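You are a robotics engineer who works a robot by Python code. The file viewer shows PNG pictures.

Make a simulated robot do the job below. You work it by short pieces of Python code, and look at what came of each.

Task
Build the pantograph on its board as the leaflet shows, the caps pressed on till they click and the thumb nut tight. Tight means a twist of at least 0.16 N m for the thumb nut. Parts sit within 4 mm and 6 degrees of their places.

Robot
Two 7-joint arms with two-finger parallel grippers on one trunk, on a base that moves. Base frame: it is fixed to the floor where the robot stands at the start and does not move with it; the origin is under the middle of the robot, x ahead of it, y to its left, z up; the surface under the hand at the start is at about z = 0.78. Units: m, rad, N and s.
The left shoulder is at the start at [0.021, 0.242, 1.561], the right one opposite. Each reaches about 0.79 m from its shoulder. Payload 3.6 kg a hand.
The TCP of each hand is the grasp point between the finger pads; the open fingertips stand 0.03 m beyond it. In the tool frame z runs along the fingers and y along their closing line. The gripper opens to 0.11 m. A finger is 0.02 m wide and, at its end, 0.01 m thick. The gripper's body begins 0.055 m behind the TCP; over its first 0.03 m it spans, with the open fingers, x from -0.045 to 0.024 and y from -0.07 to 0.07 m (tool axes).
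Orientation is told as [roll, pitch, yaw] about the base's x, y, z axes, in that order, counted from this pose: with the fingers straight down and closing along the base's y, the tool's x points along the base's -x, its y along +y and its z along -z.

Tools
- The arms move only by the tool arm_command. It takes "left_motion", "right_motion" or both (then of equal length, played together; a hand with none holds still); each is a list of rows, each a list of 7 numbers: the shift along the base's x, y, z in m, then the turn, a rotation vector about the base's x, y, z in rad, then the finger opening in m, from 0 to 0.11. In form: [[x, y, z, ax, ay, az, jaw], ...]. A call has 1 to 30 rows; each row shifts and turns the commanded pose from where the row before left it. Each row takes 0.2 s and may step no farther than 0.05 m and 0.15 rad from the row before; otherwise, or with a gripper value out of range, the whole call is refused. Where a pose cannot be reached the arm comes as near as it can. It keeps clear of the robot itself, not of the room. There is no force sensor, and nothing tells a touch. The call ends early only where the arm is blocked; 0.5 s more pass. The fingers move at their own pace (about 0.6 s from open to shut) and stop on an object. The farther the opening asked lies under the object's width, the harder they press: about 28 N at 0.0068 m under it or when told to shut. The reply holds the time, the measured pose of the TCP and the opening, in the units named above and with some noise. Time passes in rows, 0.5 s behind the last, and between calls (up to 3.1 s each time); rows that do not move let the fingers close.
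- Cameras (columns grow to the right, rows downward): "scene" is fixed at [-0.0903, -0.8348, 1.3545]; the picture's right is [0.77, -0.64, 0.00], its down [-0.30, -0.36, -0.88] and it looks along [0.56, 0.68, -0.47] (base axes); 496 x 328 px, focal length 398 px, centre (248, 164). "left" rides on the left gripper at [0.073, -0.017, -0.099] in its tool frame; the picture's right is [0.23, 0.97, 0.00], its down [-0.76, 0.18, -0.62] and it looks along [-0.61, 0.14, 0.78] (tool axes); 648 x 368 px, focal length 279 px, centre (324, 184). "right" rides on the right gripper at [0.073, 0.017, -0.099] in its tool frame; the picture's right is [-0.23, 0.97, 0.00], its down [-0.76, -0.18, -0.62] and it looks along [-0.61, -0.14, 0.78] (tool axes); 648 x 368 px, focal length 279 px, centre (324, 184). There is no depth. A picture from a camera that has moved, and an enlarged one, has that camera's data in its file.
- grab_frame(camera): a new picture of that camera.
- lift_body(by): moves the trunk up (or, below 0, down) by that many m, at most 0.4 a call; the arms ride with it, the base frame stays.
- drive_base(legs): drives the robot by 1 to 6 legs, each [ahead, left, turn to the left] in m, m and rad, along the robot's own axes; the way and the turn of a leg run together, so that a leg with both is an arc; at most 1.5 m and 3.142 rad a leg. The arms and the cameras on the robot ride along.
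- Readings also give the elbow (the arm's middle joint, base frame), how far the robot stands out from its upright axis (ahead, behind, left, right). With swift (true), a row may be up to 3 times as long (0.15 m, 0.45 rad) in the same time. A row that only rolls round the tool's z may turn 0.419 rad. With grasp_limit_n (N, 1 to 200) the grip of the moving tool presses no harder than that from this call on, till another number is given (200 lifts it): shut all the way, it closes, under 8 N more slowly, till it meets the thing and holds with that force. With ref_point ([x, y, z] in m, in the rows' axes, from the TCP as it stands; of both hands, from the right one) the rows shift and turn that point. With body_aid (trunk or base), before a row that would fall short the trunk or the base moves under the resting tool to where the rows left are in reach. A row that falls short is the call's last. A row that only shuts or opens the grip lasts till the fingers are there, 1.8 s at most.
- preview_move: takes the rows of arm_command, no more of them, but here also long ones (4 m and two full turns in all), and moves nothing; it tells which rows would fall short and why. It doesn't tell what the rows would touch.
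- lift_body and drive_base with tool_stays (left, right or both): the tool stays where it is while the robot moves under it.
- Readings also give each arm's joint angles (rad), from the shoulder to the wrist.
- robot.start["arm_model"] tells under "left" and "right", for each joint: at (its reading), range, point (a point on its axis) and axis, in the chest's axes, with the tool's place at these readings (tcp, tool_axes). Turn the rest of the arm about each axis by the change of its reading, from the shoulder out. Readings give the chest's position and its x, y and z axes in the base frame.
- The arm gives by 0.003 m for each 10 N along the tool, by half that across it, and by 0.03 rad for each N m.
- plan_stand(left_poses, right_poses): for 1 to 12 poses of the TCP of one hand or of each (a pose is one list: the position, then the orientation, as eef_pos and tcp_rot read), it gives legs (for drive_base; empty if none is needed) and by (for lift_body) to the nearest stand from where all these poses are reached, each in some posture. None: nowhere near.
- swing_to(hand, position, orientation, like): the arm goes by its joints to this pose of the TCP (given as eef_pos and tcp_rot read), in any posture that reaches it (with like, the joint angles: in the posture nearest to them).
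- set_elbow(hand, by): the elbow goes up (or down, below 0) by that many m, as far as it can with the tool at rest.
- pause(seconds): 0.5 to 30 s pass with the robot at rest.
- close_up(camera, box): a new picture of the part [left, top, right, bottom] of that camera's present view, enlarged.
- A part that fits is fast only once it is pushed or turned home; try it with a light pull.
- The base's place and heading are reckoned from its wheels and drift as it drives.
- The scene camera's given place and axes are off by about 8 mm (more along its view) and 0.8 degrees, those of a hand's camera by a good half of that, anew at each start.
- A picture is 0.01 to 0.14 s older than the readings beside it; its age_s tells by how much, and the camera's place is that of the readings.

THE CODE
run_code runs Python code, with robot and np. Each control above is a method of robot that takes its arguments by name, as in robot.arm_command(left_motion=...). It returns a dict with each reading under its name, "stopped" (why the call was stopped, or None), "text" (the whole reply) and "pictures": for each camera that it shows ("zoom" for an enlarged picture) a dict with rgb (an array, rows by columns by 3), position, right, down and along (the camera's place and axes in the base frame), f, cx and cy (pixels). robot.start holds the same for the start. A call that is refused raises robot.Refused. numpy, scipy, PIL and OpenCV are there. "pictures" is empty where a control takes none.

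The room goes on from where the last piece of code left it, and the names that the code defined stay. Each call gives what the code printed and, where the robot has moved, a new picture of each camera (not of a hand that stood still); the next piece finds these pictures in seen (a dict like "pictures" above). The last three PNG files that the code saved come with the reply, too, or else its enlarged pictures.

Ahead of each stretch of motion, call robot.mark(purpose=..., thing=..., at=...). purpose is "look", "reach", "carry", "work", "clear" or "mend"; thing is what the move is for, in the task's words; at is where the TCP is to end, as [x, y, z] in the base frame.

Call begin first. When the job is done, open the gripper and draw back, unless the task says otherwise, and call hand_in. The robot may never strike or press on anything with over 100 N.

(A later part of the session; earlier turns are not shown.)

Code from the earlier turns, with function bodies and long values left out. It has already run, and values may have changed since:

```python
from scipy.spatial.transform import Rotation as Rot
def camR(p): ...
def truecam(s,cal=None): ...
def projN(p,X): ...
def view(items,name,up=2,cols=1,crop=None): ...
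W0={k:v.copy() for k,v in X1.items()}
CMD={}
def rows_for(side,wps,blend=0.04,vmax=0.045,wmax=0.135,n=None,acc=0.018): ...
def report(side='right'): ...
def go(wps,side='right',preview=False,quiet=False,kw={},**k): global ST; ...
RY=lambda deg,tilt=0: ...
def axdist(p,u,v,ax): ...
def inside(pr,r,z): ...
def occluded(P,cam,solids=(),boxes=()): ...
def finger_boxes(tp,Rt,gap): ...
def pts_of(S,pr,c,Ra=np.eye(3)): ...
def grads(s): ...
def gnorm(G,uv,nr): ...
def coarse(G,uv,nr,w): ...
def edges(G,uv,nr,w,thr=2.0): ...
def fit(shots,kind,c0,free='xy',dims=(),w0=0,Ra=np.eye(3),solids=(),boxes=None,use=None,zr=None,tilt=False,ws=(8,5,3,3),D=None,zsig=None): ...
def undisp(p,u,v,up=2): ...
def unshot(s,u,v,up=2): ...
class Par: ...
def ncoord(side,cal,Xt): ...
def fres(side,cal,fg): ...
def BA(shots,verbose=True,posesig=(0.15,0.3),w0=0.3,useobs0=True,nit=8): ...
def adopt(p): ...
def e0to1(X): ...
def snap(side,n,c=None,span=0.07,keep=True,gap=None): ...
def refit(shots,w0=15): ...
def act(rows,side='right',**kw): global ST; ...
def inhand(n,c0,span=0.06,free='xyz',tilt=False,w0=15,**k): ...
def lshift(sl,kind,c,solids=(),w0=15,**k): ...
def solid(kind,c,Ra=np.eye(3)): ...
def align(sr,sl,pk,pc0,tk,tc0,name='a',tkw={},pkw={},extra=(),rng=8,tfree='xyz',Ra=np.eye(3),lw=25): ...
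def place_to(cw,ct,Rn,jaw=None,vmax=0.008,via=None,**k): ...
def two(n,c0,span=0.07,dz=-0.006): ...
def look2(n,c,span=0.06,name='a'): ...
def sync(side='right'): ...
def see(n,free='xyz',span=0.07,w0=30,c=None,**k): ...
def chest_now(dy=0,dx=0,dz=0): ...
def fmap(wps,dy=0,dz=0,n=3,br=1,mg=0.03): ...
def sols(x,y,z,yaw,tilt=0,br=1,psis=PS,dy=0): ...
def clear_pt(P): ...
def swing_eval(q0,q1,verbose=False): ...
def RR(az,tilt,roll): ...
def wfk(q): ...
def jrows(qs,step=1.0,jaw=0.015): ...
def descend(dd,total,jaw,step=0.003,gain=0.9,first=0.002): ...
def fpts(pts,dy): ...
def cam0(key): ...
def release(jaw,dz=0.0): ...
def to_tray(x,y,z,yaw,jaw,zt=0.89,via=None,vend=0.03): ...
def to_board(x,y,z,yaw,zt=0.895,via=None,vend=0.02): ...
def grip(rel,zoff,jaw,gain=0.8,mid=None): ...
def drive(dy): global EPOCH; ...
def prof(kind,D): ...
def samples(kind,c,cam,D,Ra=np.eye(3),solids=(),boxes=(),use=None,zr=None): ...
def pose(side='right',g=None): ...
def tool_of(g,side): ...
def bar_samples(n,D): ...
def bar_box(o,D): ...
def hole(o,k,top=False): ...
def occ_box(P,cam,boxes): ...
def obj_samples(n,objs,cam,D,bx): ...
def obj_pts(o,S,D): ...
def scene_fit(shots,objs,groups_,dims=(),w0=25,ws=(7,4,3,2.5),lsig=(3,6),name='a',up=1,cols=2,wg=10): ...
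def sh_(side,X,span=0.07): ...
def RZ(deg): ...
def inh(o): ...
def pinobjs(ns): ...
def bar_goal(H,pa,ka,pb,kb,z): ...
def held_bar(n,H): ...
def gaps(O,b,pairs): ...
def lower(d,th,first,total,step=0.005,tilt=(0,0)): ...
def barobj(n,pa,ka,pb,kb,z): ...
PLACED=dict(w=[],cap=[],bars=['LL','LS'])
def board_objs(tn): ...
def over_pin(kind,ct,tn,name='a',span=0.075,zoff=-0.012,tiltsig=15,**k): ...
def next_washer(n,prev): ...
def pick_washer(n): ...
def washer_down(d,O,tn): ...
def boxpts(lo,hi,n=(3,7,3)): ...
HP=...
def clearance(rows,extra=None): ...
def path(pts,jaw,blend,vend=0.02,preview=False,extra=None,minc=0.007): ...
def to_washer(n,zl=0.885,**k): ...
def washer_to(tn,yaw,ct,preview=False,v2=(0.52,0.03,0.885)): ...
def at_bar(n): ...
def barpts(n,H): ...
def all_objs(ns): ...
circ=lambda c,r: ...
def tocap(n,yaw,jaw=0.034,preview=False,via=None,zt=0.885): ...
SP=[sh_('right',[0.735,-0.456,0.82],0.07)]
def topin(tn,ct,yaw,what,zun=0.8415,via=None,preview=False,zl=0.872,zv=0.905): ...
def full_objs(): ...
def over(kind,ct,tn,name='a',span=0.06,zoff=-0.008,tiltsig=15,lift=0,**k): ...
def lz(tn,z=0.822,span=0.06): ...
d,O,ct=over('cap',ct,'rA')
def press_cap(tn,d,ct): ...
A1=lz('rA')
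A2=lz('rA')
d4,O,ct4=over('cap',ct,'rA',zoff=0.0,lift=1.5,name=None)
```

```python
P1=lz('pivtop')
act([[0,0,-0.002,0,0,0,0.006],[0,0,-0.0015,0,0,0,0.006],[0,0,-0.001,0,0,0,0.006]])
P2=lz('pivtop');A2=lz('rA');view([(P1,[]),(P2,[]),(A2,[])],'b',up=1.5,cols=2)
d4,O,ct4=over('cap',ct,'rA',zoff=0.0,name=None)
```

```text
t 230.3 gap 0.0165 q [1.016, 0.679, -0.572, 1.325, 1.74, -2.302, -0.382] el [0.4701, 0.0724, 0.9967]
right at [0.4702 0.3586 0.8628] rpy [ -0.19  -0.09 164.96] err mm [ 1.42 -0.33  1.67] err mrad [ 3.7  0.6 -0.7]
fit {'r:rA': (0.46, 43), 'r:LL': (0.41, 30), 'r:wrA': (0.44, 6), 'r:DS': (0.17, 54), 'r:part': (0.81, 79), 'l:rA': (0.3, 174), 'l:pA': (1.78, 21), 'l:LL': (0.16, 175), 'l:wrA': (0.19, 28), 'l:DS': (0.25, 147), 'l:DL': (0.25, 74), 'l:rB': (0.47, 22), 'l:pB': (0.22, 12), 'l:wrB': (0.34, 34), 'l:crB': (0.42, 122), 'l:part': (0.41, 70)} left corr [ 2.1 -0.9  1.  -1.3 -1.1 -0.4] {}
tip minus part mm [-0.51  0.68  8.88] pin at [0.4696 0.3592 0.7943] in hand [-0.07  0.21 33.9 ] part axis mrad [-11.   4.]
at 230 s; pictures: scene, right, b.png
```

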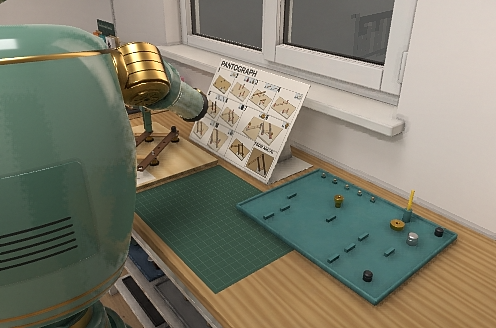

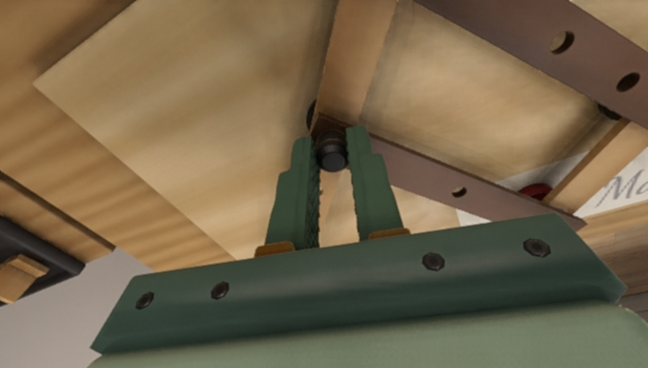

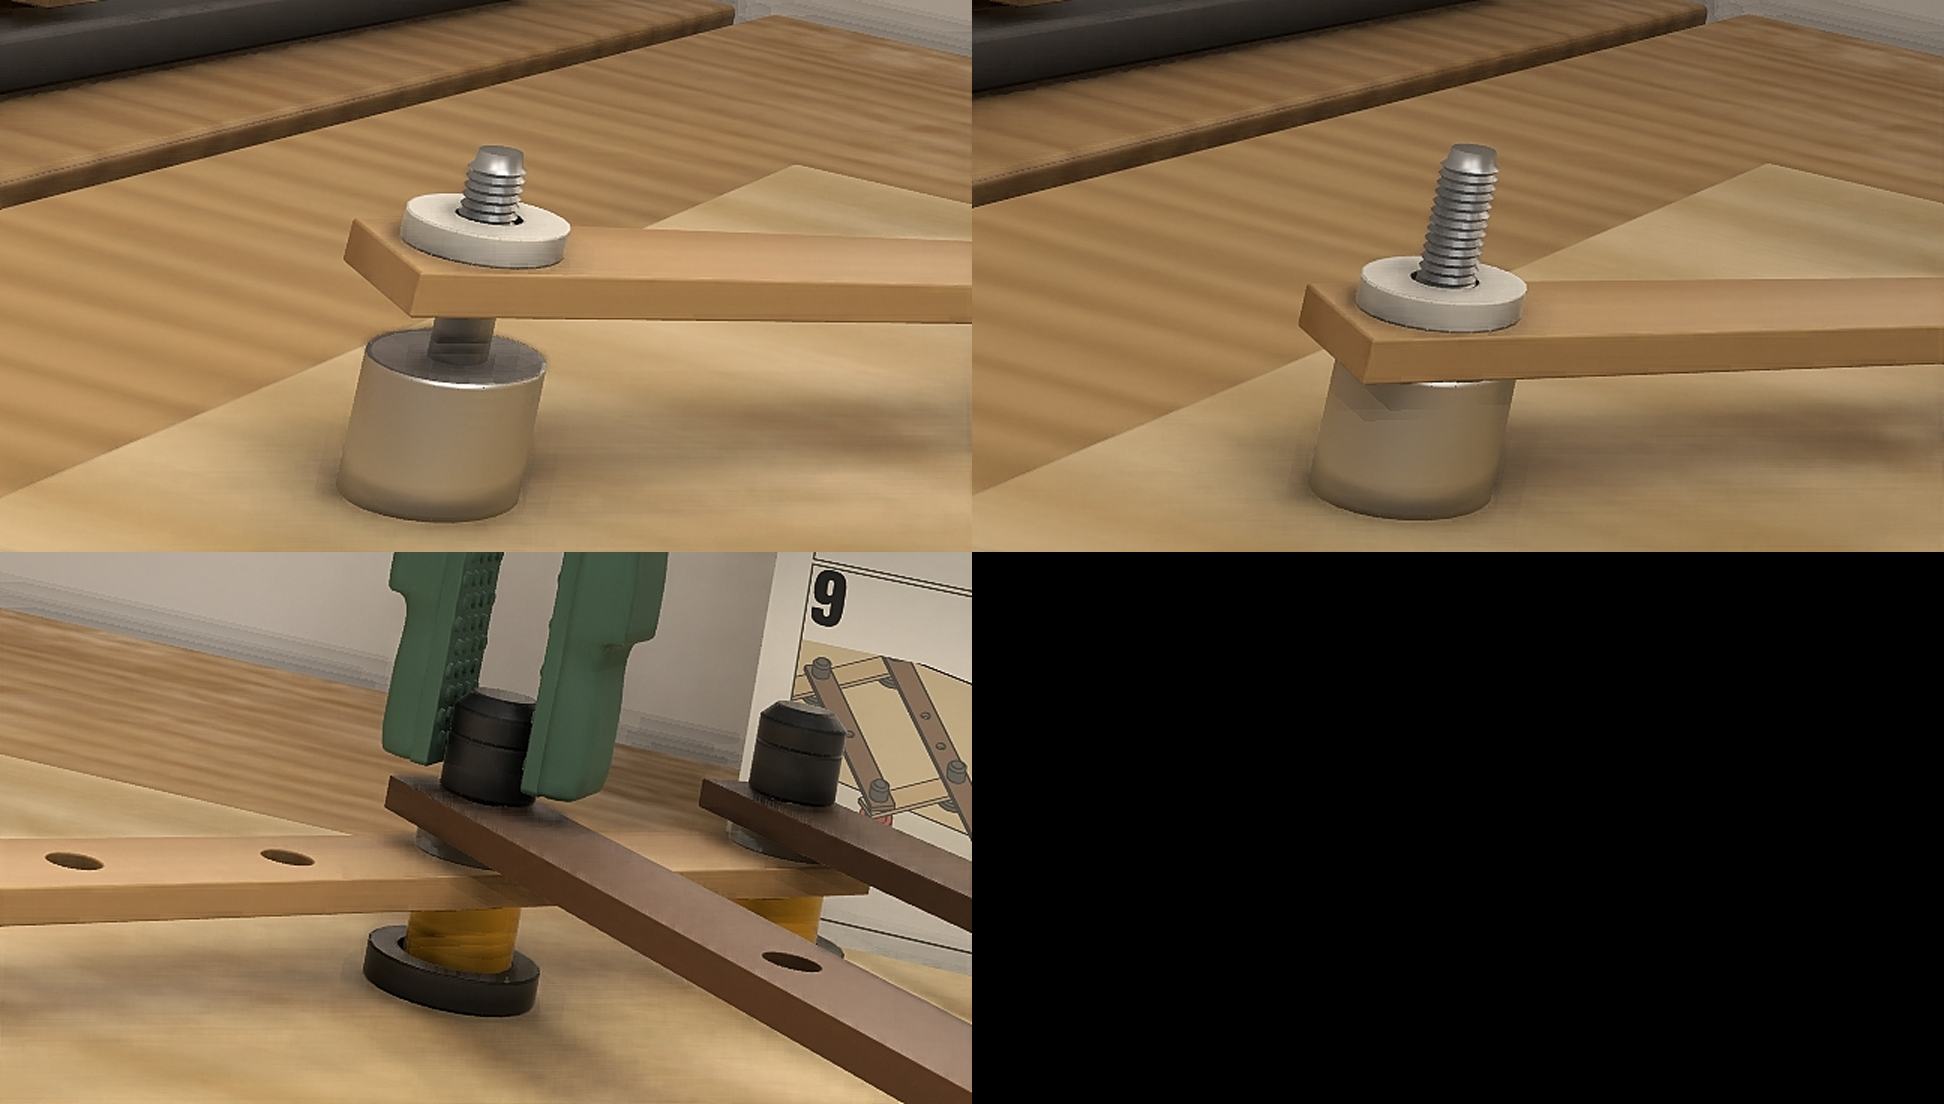

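```python
robot.mark(purpose='clear',thing='black cap',at=[0.469,0.359,0.89])
release(0.032);PLACED['cap'].append('rA')
for yw in(60,80,100): print(yw,tocap('cap1',yw,jaw=0.032,preview=True,zt=0.893,via=(0.5,-0.08)))
tp=CMD['right'][0]
fmap([(*tp,165),(0.5,-0.08,0.895,120),(0.489,-0.515,0.872,90),(0.489,-0.515,0.82,90)],br=-1)
print(ST['right_joint angles'],ST['right_elbow'])
```

```text
t 230.9 gap 0.0319 q [1.012, 0.682, -0.571, 1.328, 1.74, -2.3, -0.384] el [0.4744, 0.0751, 0.9982]
right at [0.4702 0.3576 0.8604] rpy [ -0.15  -0.12 164.88] err mm [ 1.43 -1.35 -0.69] err mrad [ 3.1  1.4 -2.1]
25 rows, clearance {'leaflet': 0.092, 'sill': 0.22, 'pencil': 0.173, 'left': 0.254}
60 every row is in reach
25 rows, clearance {'leaflet': 0.091, 'sill': 0.219, 'pencil': 0.171, 'left': 0.254}
80 every row is in reach
25 rows, clearance {'leaflet': 0.092, 'sill': 0.217, 'pencil': 0.173, 'left': 0.254}
100 every row is in reach
                                  |    |    |    |    |    |    |    |    |    |    | (-150..150)
0.469  0.359 0.861 yaw  165         ++####################    ######oooooo ooooooooo 
0.479  0.213 0.872 yaw  150       +++++++############               #          oooooo
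0.490  0.066 0.884 yaw  135       +++++++++++#######                  ooooooooooooooo
0.500 -0.080 0.895 yaw  120       +++++++++++++#####                   ooooooo      o
0.496 -0.225 0.887 yaw  110                     ####                  #oooo    oooooo
0.493 -0.370 0.880 yaw  100                     #####                #oooo     oo++++
0.489 -0.515 0.872 yaw   90                     ########         +++++++++ooo++      
0.489 -0.515 0.855 yaw   90                    ##########       +++    +++ooo+       
0.489 -0.515 0.837 yaw   90                    #############    ++     +++oooo       
0.489 -0.515 0.820 yaw   90                   ##############    +       ++oooo       
[1.012, 0.682, -0.571, 1.328, 1.74, -2.3, -0.384] [0.4744, 0.0751, 0.9982]
at 231 s; pictures: scene, right
```

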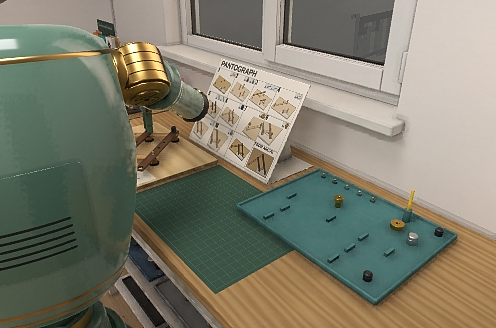

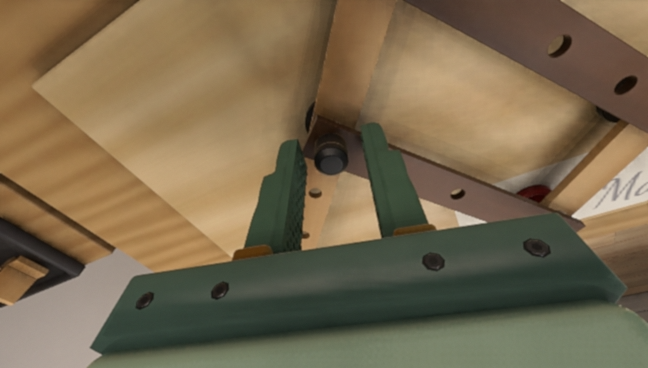

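```python
tocap('cap1',100,jaw=0.032,zt=0.893,via=(0.5,-0.08))
f=see('cap1');view(f['items'],'a',up=1.5)
```

```text
25 rows, clearance {'leaflet': 0.092, 'sill': 0.217, 'pencil': 0.173, 'left': 0.254}
t 236.8 rows 25 gap 0.0319 q [-0.66, 0.098, 2.063, 1.372, 1.566, -2.327, -1.489] el [0.2662, -0.3395, 0.9543] chest [0.011, -0.069, 1.1533]
right at [ 0.487  -0.5155  0.8204] rpy [-0.2   0.25 99.91] err mm [-0.69 -0.77 -0.06] err mrad [-3.7 -4.3 -1.5]
cap1 [ 0.4868 -0.5159  0.7861] map err [-0.85 -1.15 -0.36] rel to tcp [ -0.17  -0.38 -34.3 ] med 0.85 145
at 237 s; pictures: scene, right, a.png
```

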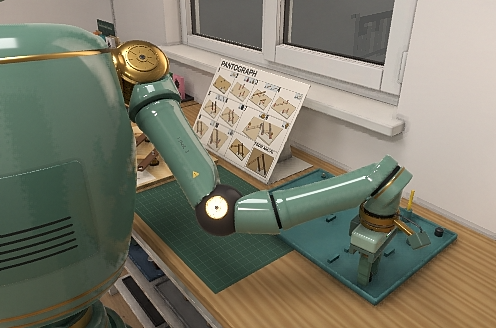

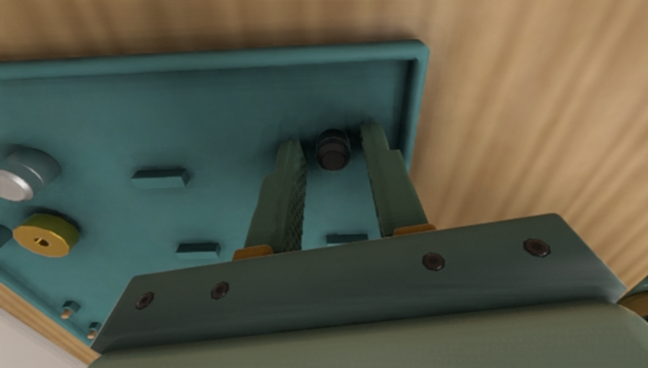

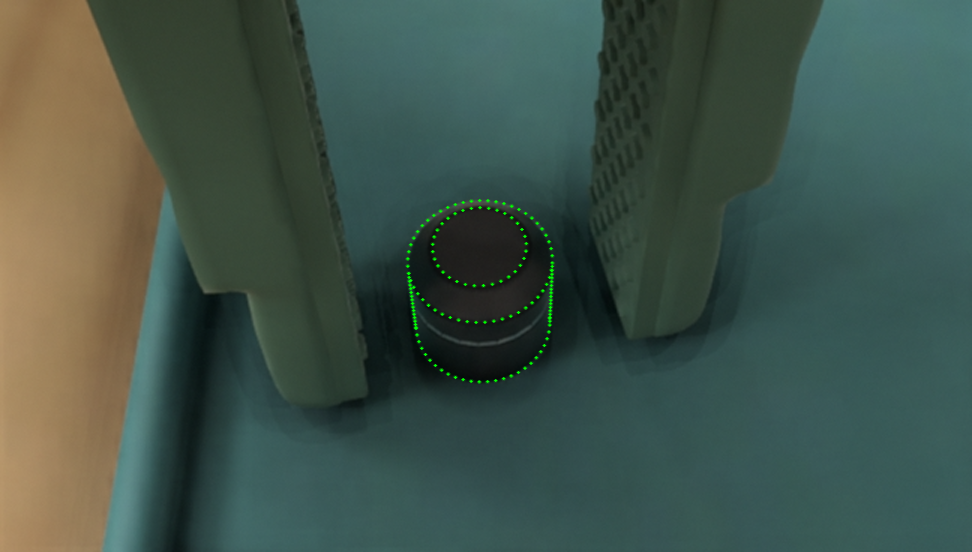

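```python
act([[0,0,0,0,0,0,0.006]])
h=inhand('cap1',f['c']);ct=h['ct']
for yw in(155,): print(yw,topin('rR',ct,yw,'black cap',preview=True,via=(0.47,-0.1)))
tp=CMD['right'][0]
fmap([(*tp,100),(0.47,-0.1,0.905,127),(0.331,0.248,0.9,155),(0.331,0.248,0.855,155)],br=-1)
```

```text
t 237.4 gap 0.0171 q [-0.66, 0.098, 2.061, 1.374, 1.566, -2.327, -1.489] el [0.2632, -0.3362, 0.9515]
right at [ 0.4874 -0.5151  0.82  ] rpy [-0.2   0.32 99.92] err mm [-0.32 -0.35 -0.47] err mrad [-4.9 -4.4 -1.4]
cap1 in hand mm [ 0.33 -0.   33.57] world [ 0.4876 -0.5156  0.7865] axis mrad [0. 0.] med 0.69 86
22 rows, clearance {'leaflet': 0.125, 'sill': 0.24, 'pencil': 0.176, 'left': 0.116}
155 right hand would fall short: row 10, 11, 12, 13, 14, 15, 16, 17, 18, 19, 20 (row 10: joint 4 at its end (1 is at the shoulder); short by 0.008 m and 0.0 rad; another posture of the arm reaches the last pose; with body_aid the robot looks for a place from which the rows are in reach)
                                  |    |    |    |    |    |    |    |    |    |    | (-150..150)
0.488 -0.515 0.821 yaw  100                   ##############            ++           
0.482 -0.377 0.849 yaw  109                    #######                      ooooo+++ 
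0.476 -0.238 0.877 yaw  118                     ####                  #oo   ooooooooo
0.470 -0.100 0.905 yaw  127                                                          
0.424  0.016 0.903 yaw  136                                                          
0.377  0.132 0.902 yaw  146       +++++++++########                                  
0.331  0.248 0.900 yaw  155         ++#############                                  
0.331  0.248 0.885 yaw  155         ++#############                                  
0.331  0.248 0.870 yaw  155         ++##############                                 
0.331  0.248 0.855 yaw  155         ++##############
at 237 s; pictures: scene, right, 1136_zoom.png
```

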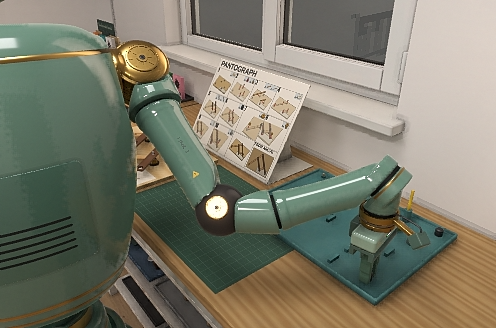

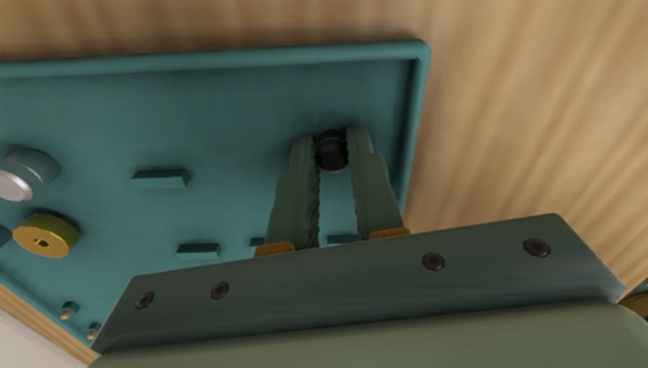

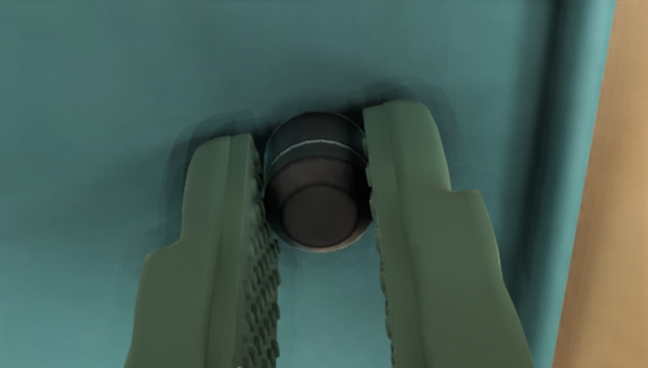

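```python
for via in((0.53,-0.02),(0.55,0.0)):
    print(via,topin('rR',ct,155,'black cap',preview=True,via=via,zv=0.895))
```

```text
23 rows, clearance {'leaflet': 0.073, 'sill': 0.203, 'pencil': 0.169, 'left': 0.116}
(0.53, -0.02) every row is in reach
23 rows, clearance {'leaflet': 0.059, 'sill': 0.188, 'pencil': 0.167, 'left': 0.116}
(0.55, 0.0) every row is in reach
at 237 s; pictures: scene
```

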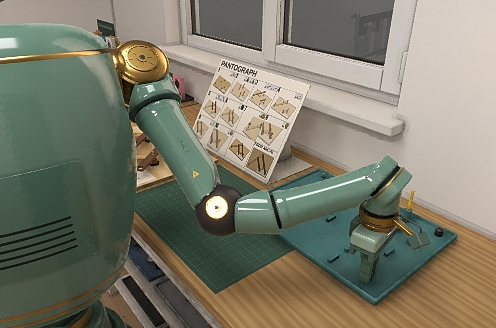

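```python
topin('rR',ct,155,'black cap',via=(0.53,-0.02),zv=0.895,zun=0.8405)
d,O,ct=over('cap',ct,'rR')
```

```text
23 rows, clearance {'leaflet': 0.073, 'sill': 0.203, 'pencil': 0.169, 'left': 0.116}
t 242.5 rows 23 gap 0.0171 q [-0.988, 2.304, 0.754, 2.056, 1.908, -1.176, 0.106] el [0.5073, 0.0747, 1.2192] chest [0.0118, -0.0689, 1.1537]
right at [0.3318 0.2484 0.8741] rpy [ -0.04   0.01 154.9 ] err mm [ 1.66 -0.09  0.06] err mrad [ 0.5 -0.4 -1.8]
fit {'r:DS': (0.24, 59), 'r:rR': (0.49, 14), 'r:LS': (0.31, 17), 'r:wrR': (1.31, 6), 'r:part': (0.56, 89), 'l:LL': (0.21, 8), 'l:DS': (0.27, 141), 'l:rR': (0.4, 34), 'l:pR': (0.76, 87), 'l:LS': (0.4, 93), 'l:wrR': (0.34, 39), 'l:rC': (0.36, 97), 'l:pC': (0.56, 80), 'l:wrC': (0.22, 36), 'l:DL': (0.18, 96), 'l:rB': (0.29, 23), 'l:pB': (0.33, 12), 'l:part': (0.34, 76)} left corr [-0.2  0.1 -0.5 -1.3 -1.9 -0.2] {}
tip minus part mm [-3.31  1.34 -4.1 ] pin at [0.329  0.2494 0.7929] in hand [ 0.54  0.13 33.69] part axis mrad [-3.  4.]
at 242 s; pictures: scene, right, a.png
```

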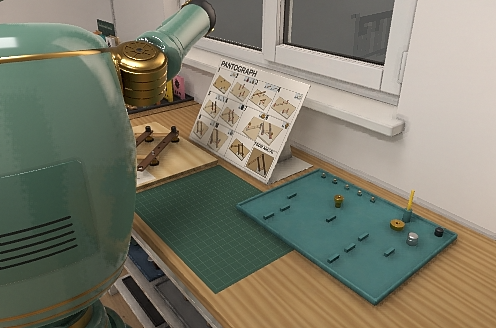

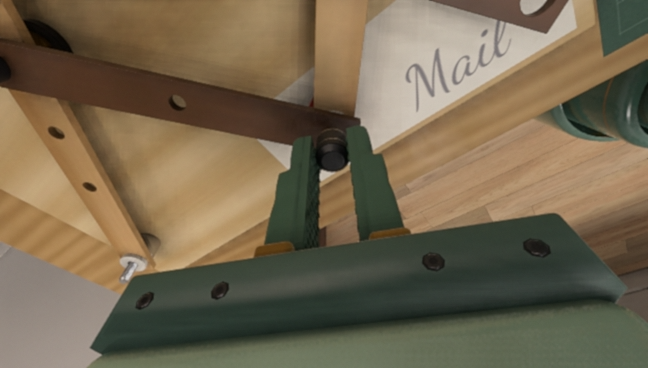

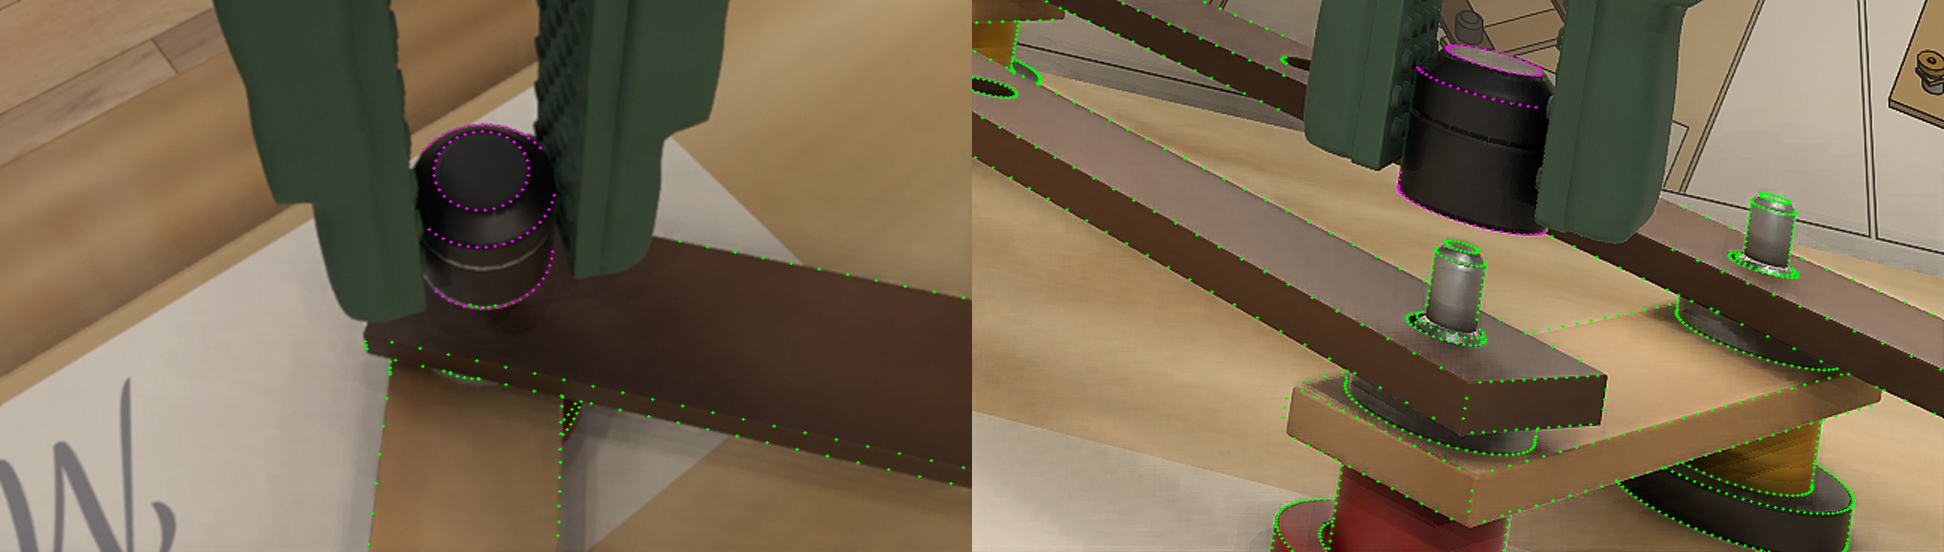

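```python
act([[d[0]*0.9,d[1]*0.9,d[2]+0.0018,0,0,0,0.006]])
d,O,ct=over('cap',ct,'rR')
```

```text
t 243.1 gap 0.0171 q [-0.995, 2.316, 0.756, 2.051, 1.902, -1.169, 0.113] el [0.5045, 0.0816, 1.2196]
right at [0.329  0.2487 0.8714] rpy [ -0.07   0.04 155.01] err mm [ 1.82 -1.03 -0.37] err mrad [ 0.9 -1.1  0.2]
fit {'r:DS': (0.3, 64), 'r:rR': (0.51, 14), 'r:pR': (0.49, 4), 'r:LS': (0.8, 15), 'r:wrR': (1.2, 6), 'r:part': (0.62, 89), 'l:DS': (0.29, 141), 'l:rR': (0.41, 66), 'l:pR': (0.73, 79), 'l:LS': (0.41, 94), 'l:wrR': (0.29, 40), 'l:rC': (0.36, 116), 'l:pC': (0.51, 80), 'l:wrC': (0.34, 35), 'l:DL': (0.24, 72), 'l:rB': (0.29, 22), 'l:pB': (0.43, 8), 'l:part': (0.24, 77)} left corr [-0.5 -1.  -1.  -1.3 -1.6 -0.3] {}
tip minus part mm [-0.41 -0.19 -1.87] pin at [0.3289 0.2483 0.7923] in hand [ 0.34  0.13 33.82] part axis mrad [0. 2.]
at 243 s; pictures: scene, a.png
```

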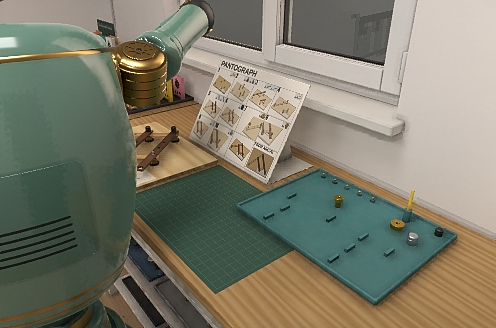

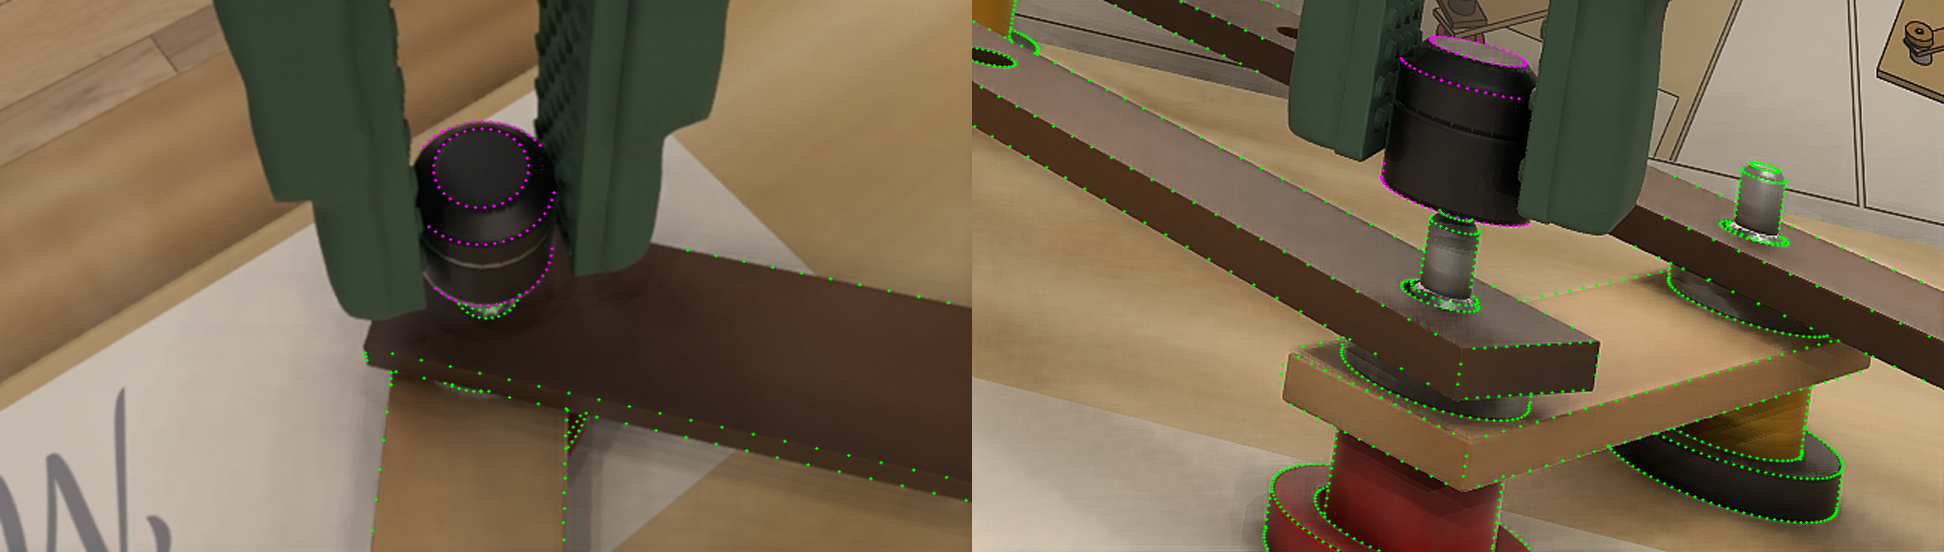

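```python
O=press_cap('rR',d,ct)
```

```text
t 244.2 gap 0.0171 q [-1.021, 2.328, 0.749, 2.044, 1.864, -1.145, 0.127] el [0.5041, 0.0842, 1.215]
right at [0.3285 0.2492 0.8604] rpy [ -0.36   0.22 154.86] err mm [ 1.71 -0.36 -0.27] err mrad [ 4.  -6.  -2.5]
fit {'r:DS': (0.38, 45), 'r:rR': (0.49, 13), 'r:LS': (0.21, 11), 'r:wrR': (2.42, 4), 'r:part': (0.47, 89), 'l:DS': (0.42, 116), 'l:rR': (0.4, 93), 'l:pR': (0.42, 23), 'l:LS': (0.37, 85), 'l:wrR': (0.49, 39), 'l:rC': (0.36, 118), 'l:pC': (0.69, 80), 'l:wrC': (0.17, 35), 'l:DL': (0.2, 91), 'l:rB': (0.42, 21), 'l:pB': (0.41, 3), 'l:part': (0.39, 72)} left corr [-0.1  0.2 -0.5 -1.8 -2.7 -0.2] {}
tip minus part mm [-0.15  0.54  8.95] pin at [0.3293 0.2494 0.7926] in hand [ 0.85  0.08 33.34] part axis mrad [-11.  -1.]
t 245.1 gap 0.0171 q [-1.025, 2.332, 0.747, 2.042, 1.855, -1.138, 0.127] el [0.5033, 0.0896, 1.2134]
right at [0.3277 0.2488 0.86  ] rpy [ -0.64   0.2  154.98] err mm [ 0.92 -0.77  7.  ] err mrad [ 8.7 -8.  -0.3]
fit {'r:DS': (0.41, 45), 'r:rR': (0.65, 16), 'r:LS': (0.35, 11), 'r:wrR': (2.46, 4), 'r:part': (0.86, 87), 'l:DS': (0.38, 104), 'l:rR': (0.31, 107), 'l:pR': (0.36, 23), 'l:LS': (0.42, 84), 'l:wrR': (0.47, 40), 'l:rC': (0.34, 117), 'l:pC': (0.61, 79), 'l:wrC': (0.36, 38), 'l:DL': (0.21, 91), 'l:rB': (0.35, 23), 'l:pB': (0.51, 3), 'l:part': (0.37, 73)} left corr [ 0.9 -0.7 -1.2 -1.  -1.6 -0.3] {}
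tip minus part mm [0.52 0.32 9.1 ] pin at [0.3291 0.2489 0.7926] in hand [ 0.75  0.14 33.09] part axis mrad [-21.   2.]
t 246.0 gap 0.0171 q [-1.016, 2.33, 0.744, 2.046, 1.869, -1.14, 0.122] el [0.5016, 0.0859, 1.2168]
right at [0.3279 0.2494 0.8609] rpy [ -0.23   0.   155.05] err mm [ 1.1  -0.09 -2.07] err mrad [ 3.6 -1.7  0.8]
fit {'r:DS': (0.31, 46), 'r:rR': (0.64, 16), 'r:LS': (0.41, 11), 'r:part': (0.71, 89), 'l:DS': (0.28, 106), 'l:rR': (0.35, 77), 'l:pR': (0.33, 34), 'l:LS': (0.4, 88), 'l:wrR': (0.79, 24), 'l:rC': (0.37, 120), 'l:pC': (0.57, 64), 'l:wrC': (0.16, 38), 'l:DL': (0.25, 96), 'l:rB': (0.13, 15), 'l:pB': (0.45, 4), 'l:part': (0.43, 70)} left corr [-0.1  1.  -0.8 -1.6 -1.7  0.4] {}
tip minus part mm [0.48 0.22 7.75] pin at [0.3292 0.2492 0.7924] in hand [ 0.94  0.17 32.86] part axis mrad [-16.   8.]
washer rise mm 0.4
at 246 s; pictures: scene, right, a.png, b.png
```

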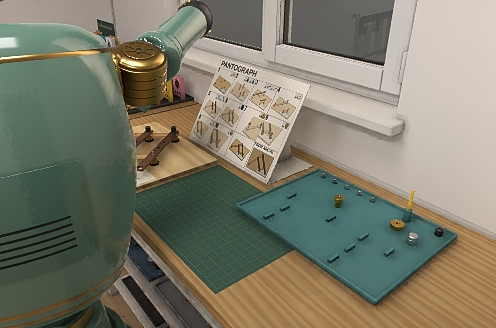

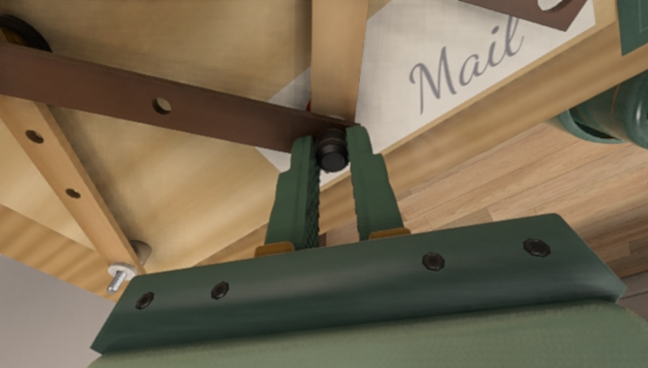

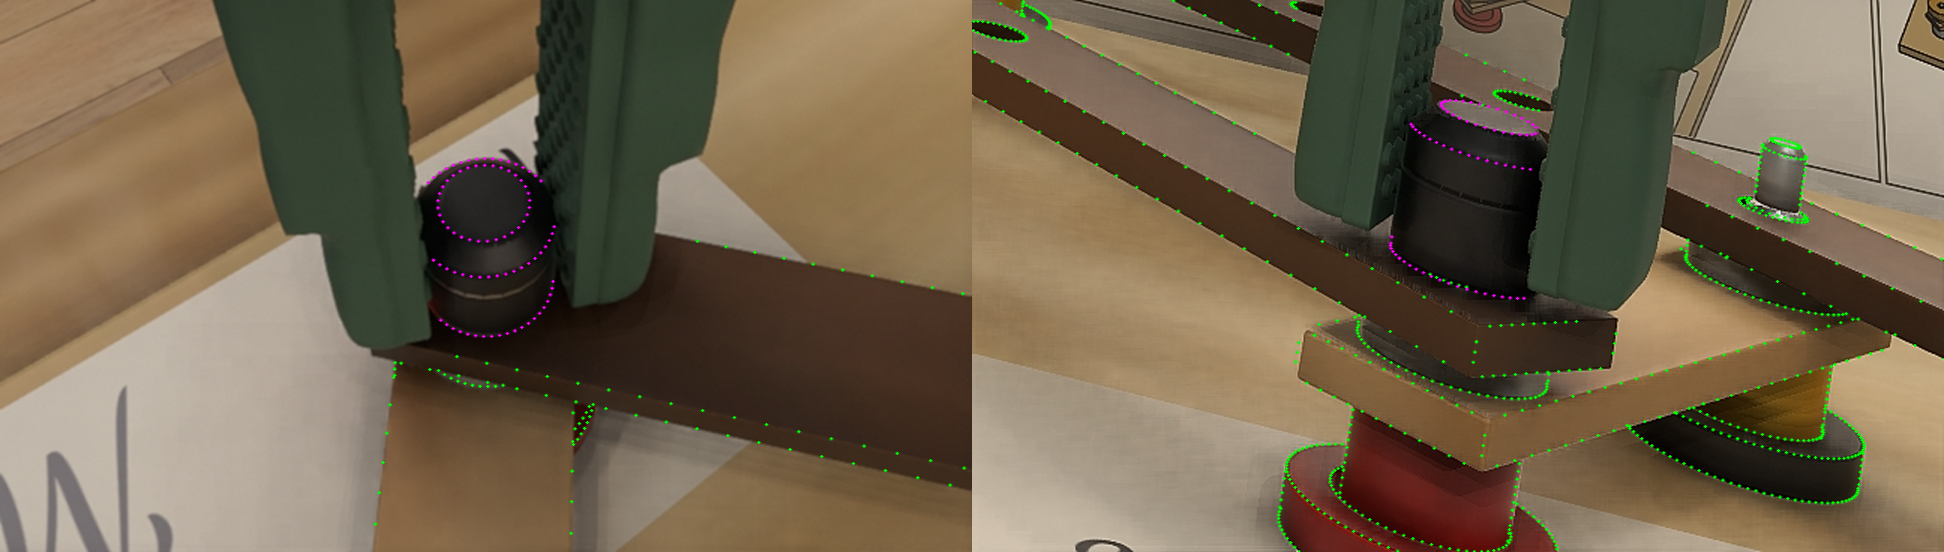

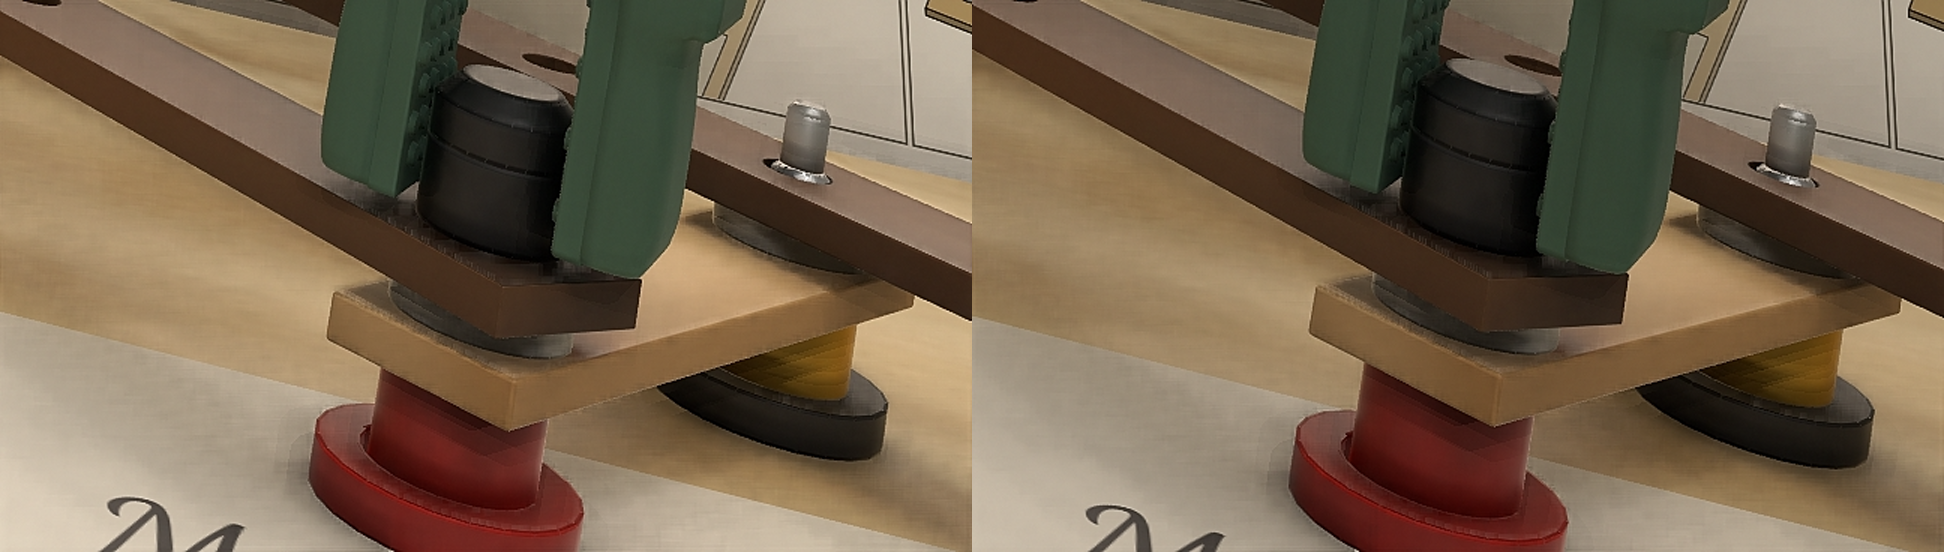

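```python
act([[0,0,-0.0026,0,0,0,0.006]])
robot.mark(purpose='clear',thing='black cap',at=[0.36,0.23,0.9])
release(0.032);PLACED['cap'].append('rR')
A3=lz('rR');view([(A3,[])],'b',up=1.5)
fmap([(0.36,0.04,0.9,150),(0.53,-0.2,0.9,100),(0.734,-0.536,0.9,60),(0.734,-0.536,0.82,60)],dy=-0.19,br=-1)
print(W0['cap4'],W0['weight'],W0['nut'])
```

```text
t 246.5 gap 0.0171 q [-1.019, 2.332, 0.744, 2.044, 1.864, -1.138, 0.124] el [0.4997, 0.0855, 1.2143]
right at [0.3276 0.2484 0.8609] rpy [ -0.3    0.06 154.96] err mm [ 0.77 -1.13  0.59] err mrad [ 4.3 -3.2 -0.6]
t 247.2 gap 0.0321 q [-1.021, 2.334, 0.744, 2.042, 1.862, -1.134, 0.124] el [0.5043, 0.0851, 1.2174]
right at [0.3271 0.2489 0.8594] rpy [ -0.27   0.1  154.92] err mm [ 0.34 -0.64 -0.96] err mrad [ 3.6 -3.6 -1.3]
                                  |    |    |    |    |    |    |    |    |    |    | (-150..150)
0.360  0.040 0.900 yaw  150         +++############                                  
0.417 -0.040 0.900 yaw  133       +++++++++########                               oo 
0.473 -0.120 0.900 yaw  117       +++++++++++######                   ooo  oooooooooo
0.530 -0.200 0.900 yaw  100       +++++++++++++#####                  #oooooooooooooo
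0.598 -0.312 0.900 yaw   87       ++++++++++++++#####                 #oooooooooooooo
0.666 -0.424 0.900 yaw   73       +++++++++++++ ######               #ooooooooooooooo
0.734 -0.536 0.900 yaw   60         ++++++++++++#####################oooooooooooooo++
0.734 -0.536 0.873 yaw   60         +++++++++++######################oooooooooooooo++
0.734 -0.536 0.847 yaw   60         ++++++++++######################ooooooooooooooo++
0.734 -0.536 0.820 yaw   60         +++++++++#######################ooooo       ooo++
[ 0.7345 -0.5362  0.8025] [ 0.6578 -0.5126  0.808 ] [ 0.6803 -0.4617  0.801 ]
at 247 s; pictures: scene, right, b.png
```

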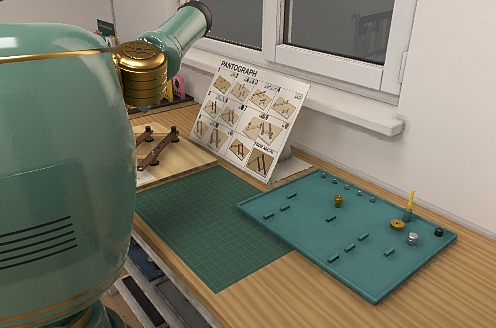

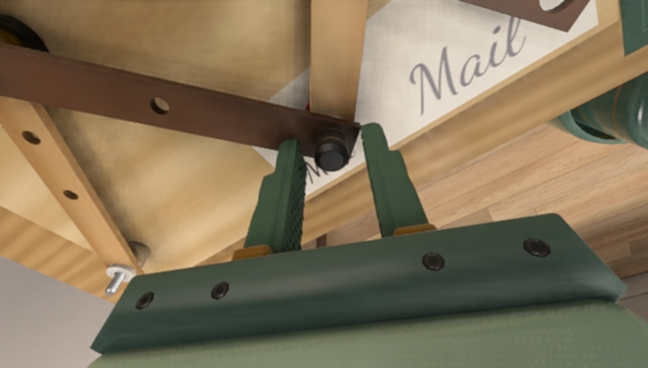

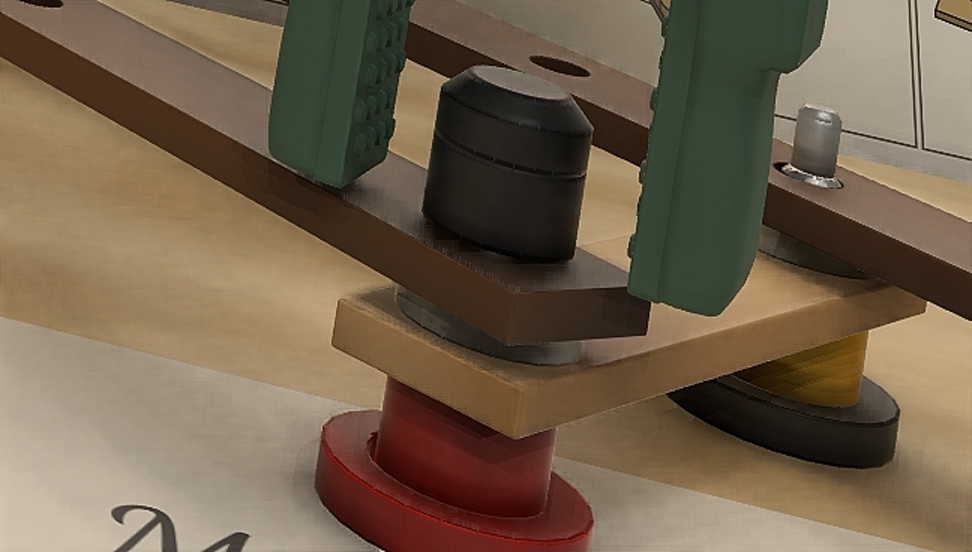

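```python
def bp(s,uv,z,up=1.5,flip=True):
    cam=truecam(s);Hh,Ww=s['rgb'].shape[:2];u,v=np.array(uv)/up
    if flip: u,v=Ww-u,Hh-v
    dr=cam['along']+cam['right']*(u-cam['cx'])/cam['f']+cam['down']*(v-cam['cy'])/cam['f'];t=(z-cam['position'][2])/dr[2];return cam['position']+t*dr
for uv in[(665,560-552),(972,1075-552)]: print('table/skirting',bp(SP[-1],uv,0.7815))
for uv in[(380,560-552),(560,1100-552)]: print('rim outer',bp(SP[-1],uv,0.793))
s=sh_('scene',[0.76,-0.53,0.82],0.3);view([(s,[])],'a',up=2)
```

```text
table/skirting [ 0.8314 -0.331   0.7815]
table/skirting [ 0.8296 -0.4445  0.7815]
rim outer [ 0.7659 -0.3439  0.793 ]
rim outer [ 0.7645 -0.4514  0.793 ]
at 247 s; pictures: a.png
```

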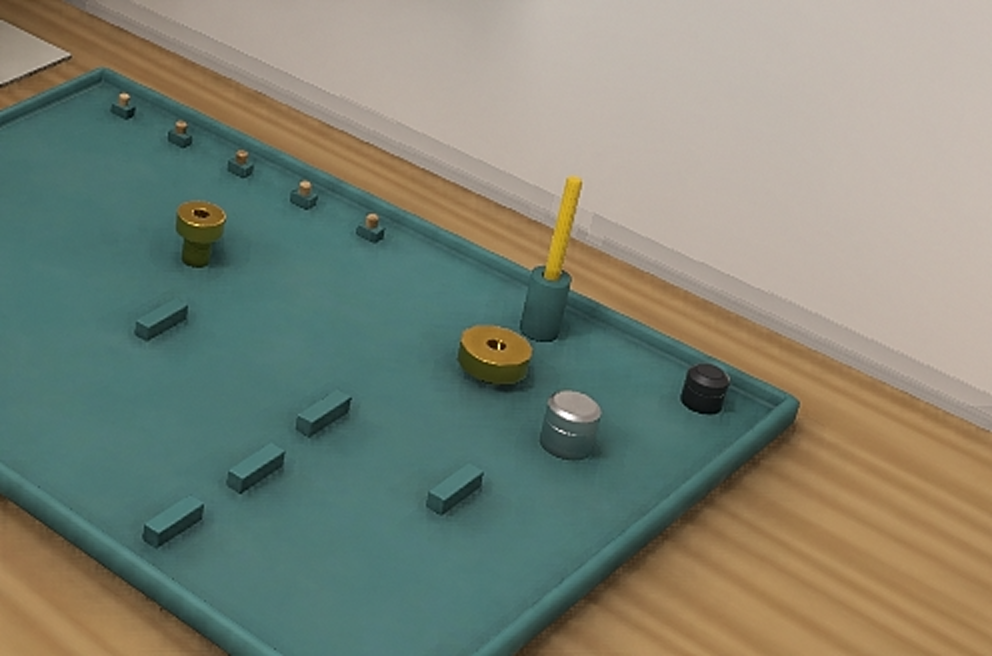

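```python
for nm,uv,z in[('corner top',(793,400),0.793),('right rim top',(500,640),0.793),('back rim top',(600,305),0.793),('cap top',(708,372),0.8045),('weight top',(573,404),0.809),('holder top',(549,273),0.816),('pencil top',(573,179),0.870)]: print(nm,bp(s,uv,z,up=2,flip=False))
print(s['rgb'].shape)
s=sh_('scene',[0.745,-0.55,0.795],0.12);cam=truecam(s)
pts_=np.array([[x,y,0.793] for x in np.arange(0.70,0.78,0.01) for y in np.arange(-0.59,-0.50,0.01)])
view([(s,[(projN(cam,pts_),(255,0,0)),(projN(cam,np.array([[0.76,-0.56,0.793]])),(0,255,0))])],'a',up=3)
```

```text
corner top [ 0.7612 -0.555   0.793 ]
right rim top [ 0.5225 -0.5561  0.793 ]
back rim top [ 0.763  -0.4594  0.793 ]
cap top [ 0.7345 -0.5262  0.8045]
weight top [ 0.659 -0.503  0.809]
holder top [ 0.7342 -0.4446  0.816 ]
pencil top [ 0.7327 -0.4467  0.87  ]
(328, 496, 3)
at 247 s; pictures: a.png
```

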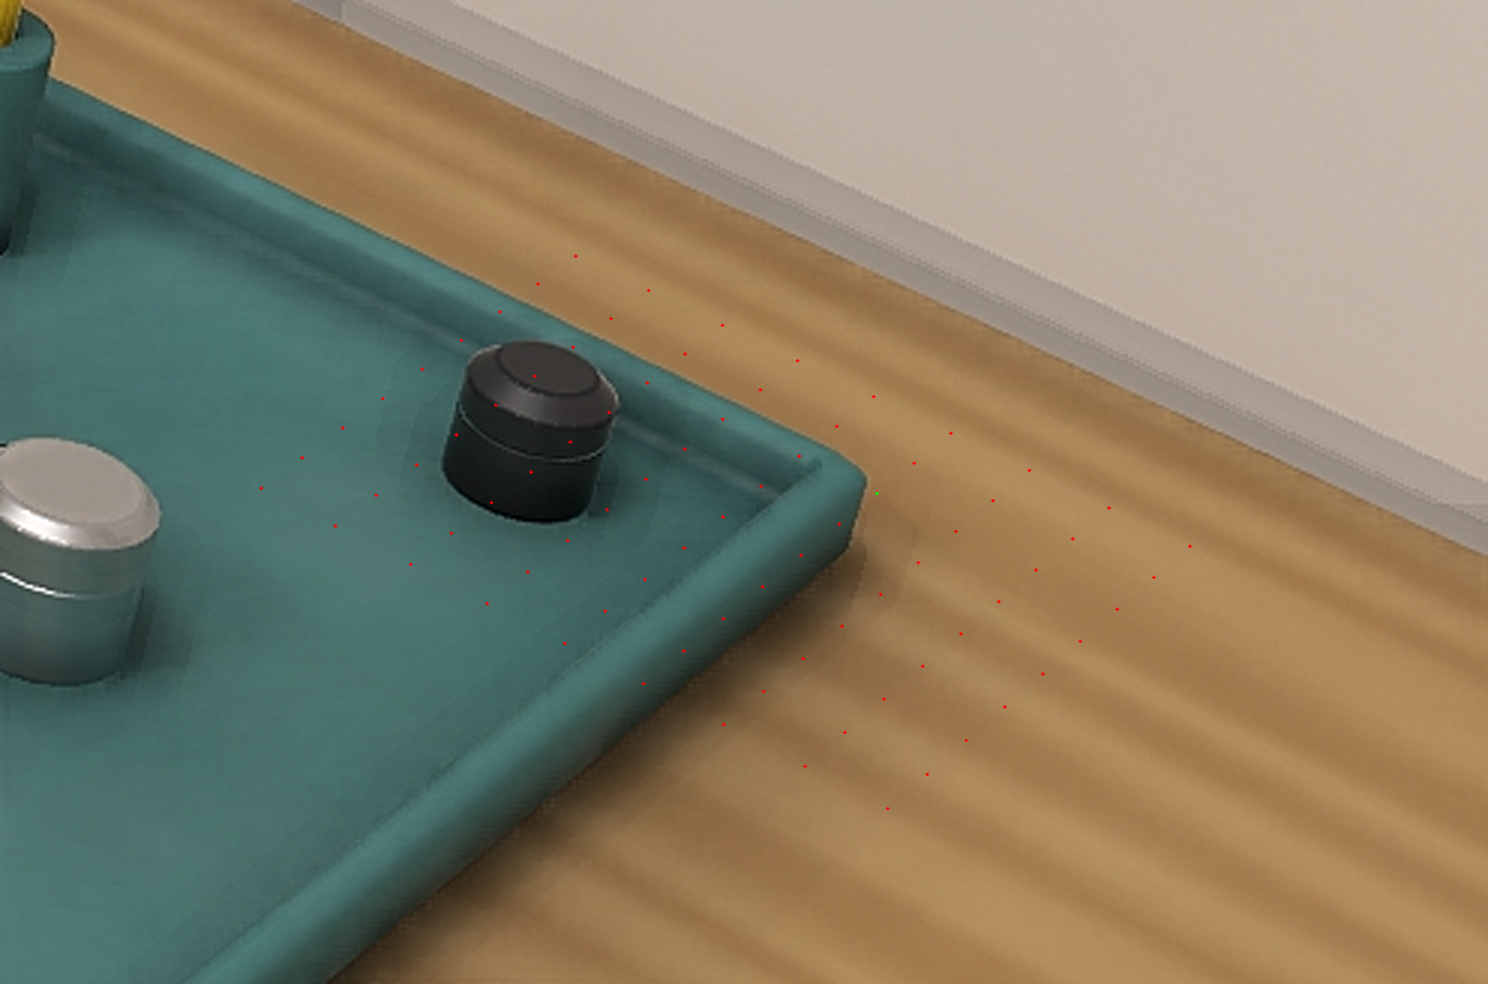

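```python
_clear0=clearance
def clearance(rows,extra=None):
    out=_clear0(rows,extra);p=CMD['right'][0].copy();Rm=CMD['right'][1];m=-9
    for row in rows:
        p=p+np.array(row[:3]);Rm=Rot.from_rotvec(np.array(row[3:6])).as_matrix()@Rm;m=max(m,(p+HP@Rm.T)[:,0].max())
    out['wall']=round(0.829-m,3);return out
tp=CMD['right'][0]
robot.mark(purpose='reach',thing='black cap',at=[0.7345,-0.536,0.8245])
path([(tp[0],tp[1],0.89,155),(0.40,0.20,0.9,140)],0.03,[0.015],vend=0.045)
drive(-0.19)
report('left');print(ST['robot x, y, heading'],ST['chest position'])
tp=CMD['right'][0];c=W0['cap4']
pts=[(0.54,-0.25,0.9,115),(0.66,-0.53,0.89,95),(c[0],c[1],0.875,95),(c[0],c[1],0.828,95)]
print(path(pts,0.03,[0.1,0.06,0.02],preview=True))
```

```text
6 rows, clearance {'leaflet': 0.183, 'sill': 0.309, 'pencil': 0.624, 'left': 0.113, 'wall': np.float64(0.342)}
t 248.8 rows 6 gap 0.0301 q [-0.754, 2.004, 0.593, 2.169, 1.939, -1.314, 0.215] el [0.5481, -0.0147, 1.2148] chest [0.0111, -0.0679, 1.1531]
right at [0.4001 0.1991 0.8992] rpy [ -0.03  -0.03 139.98] err mm [ 0.12 -0.91 -0.76] err mrad [ 0.7  0.2 -0.4]
t 250.8 stopped None
left [0.1326, 0.1568, 0.9311] [0.002, -0.996, 0.005] 0.11 q [0.752, 0.211, -0.634, 1.834, 1.511, -1.497, -0.068] el [-0.2333, 0.0007, 0.9014]
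right [0.4027, 0.0159, 0.8986] [0.002, 0.005, 2.447] 0.0301 q [-0.754, 2.005, 0.593, 2.168, 1.941, -1.314, 0.215] el [0.5531, -0.1979, 1.2137]
base [0.0009, -0.3178, 1.391] chest [0.0155, -0.2531, 1.1527]
right at [0.4027 0.0159 0.898 ] rpy [  0.07   0.26 140.19] err mm [-0.47  0.11 -1.97] err mrad [-3.8 -2.7  3.3]
left at [0.1324 0.1571 0.9312] rpy [  0.1 -57.    0.2] err mm [-4.42 -6.27 -0.81] err mrad [ 0.9 -0.1  0.9]
[0.0009, -0.3178, 1.391] [0.0155, -0.2531, 1.1527]
20 rows, clearance {'leaflet': 0.106, 'sill': 0.125, 'pencil': 0.031, 'left': 0.195, 'wall': np.float64(0.021)}
every row is in reach
at 251 s; pictures: scene, right, left
```

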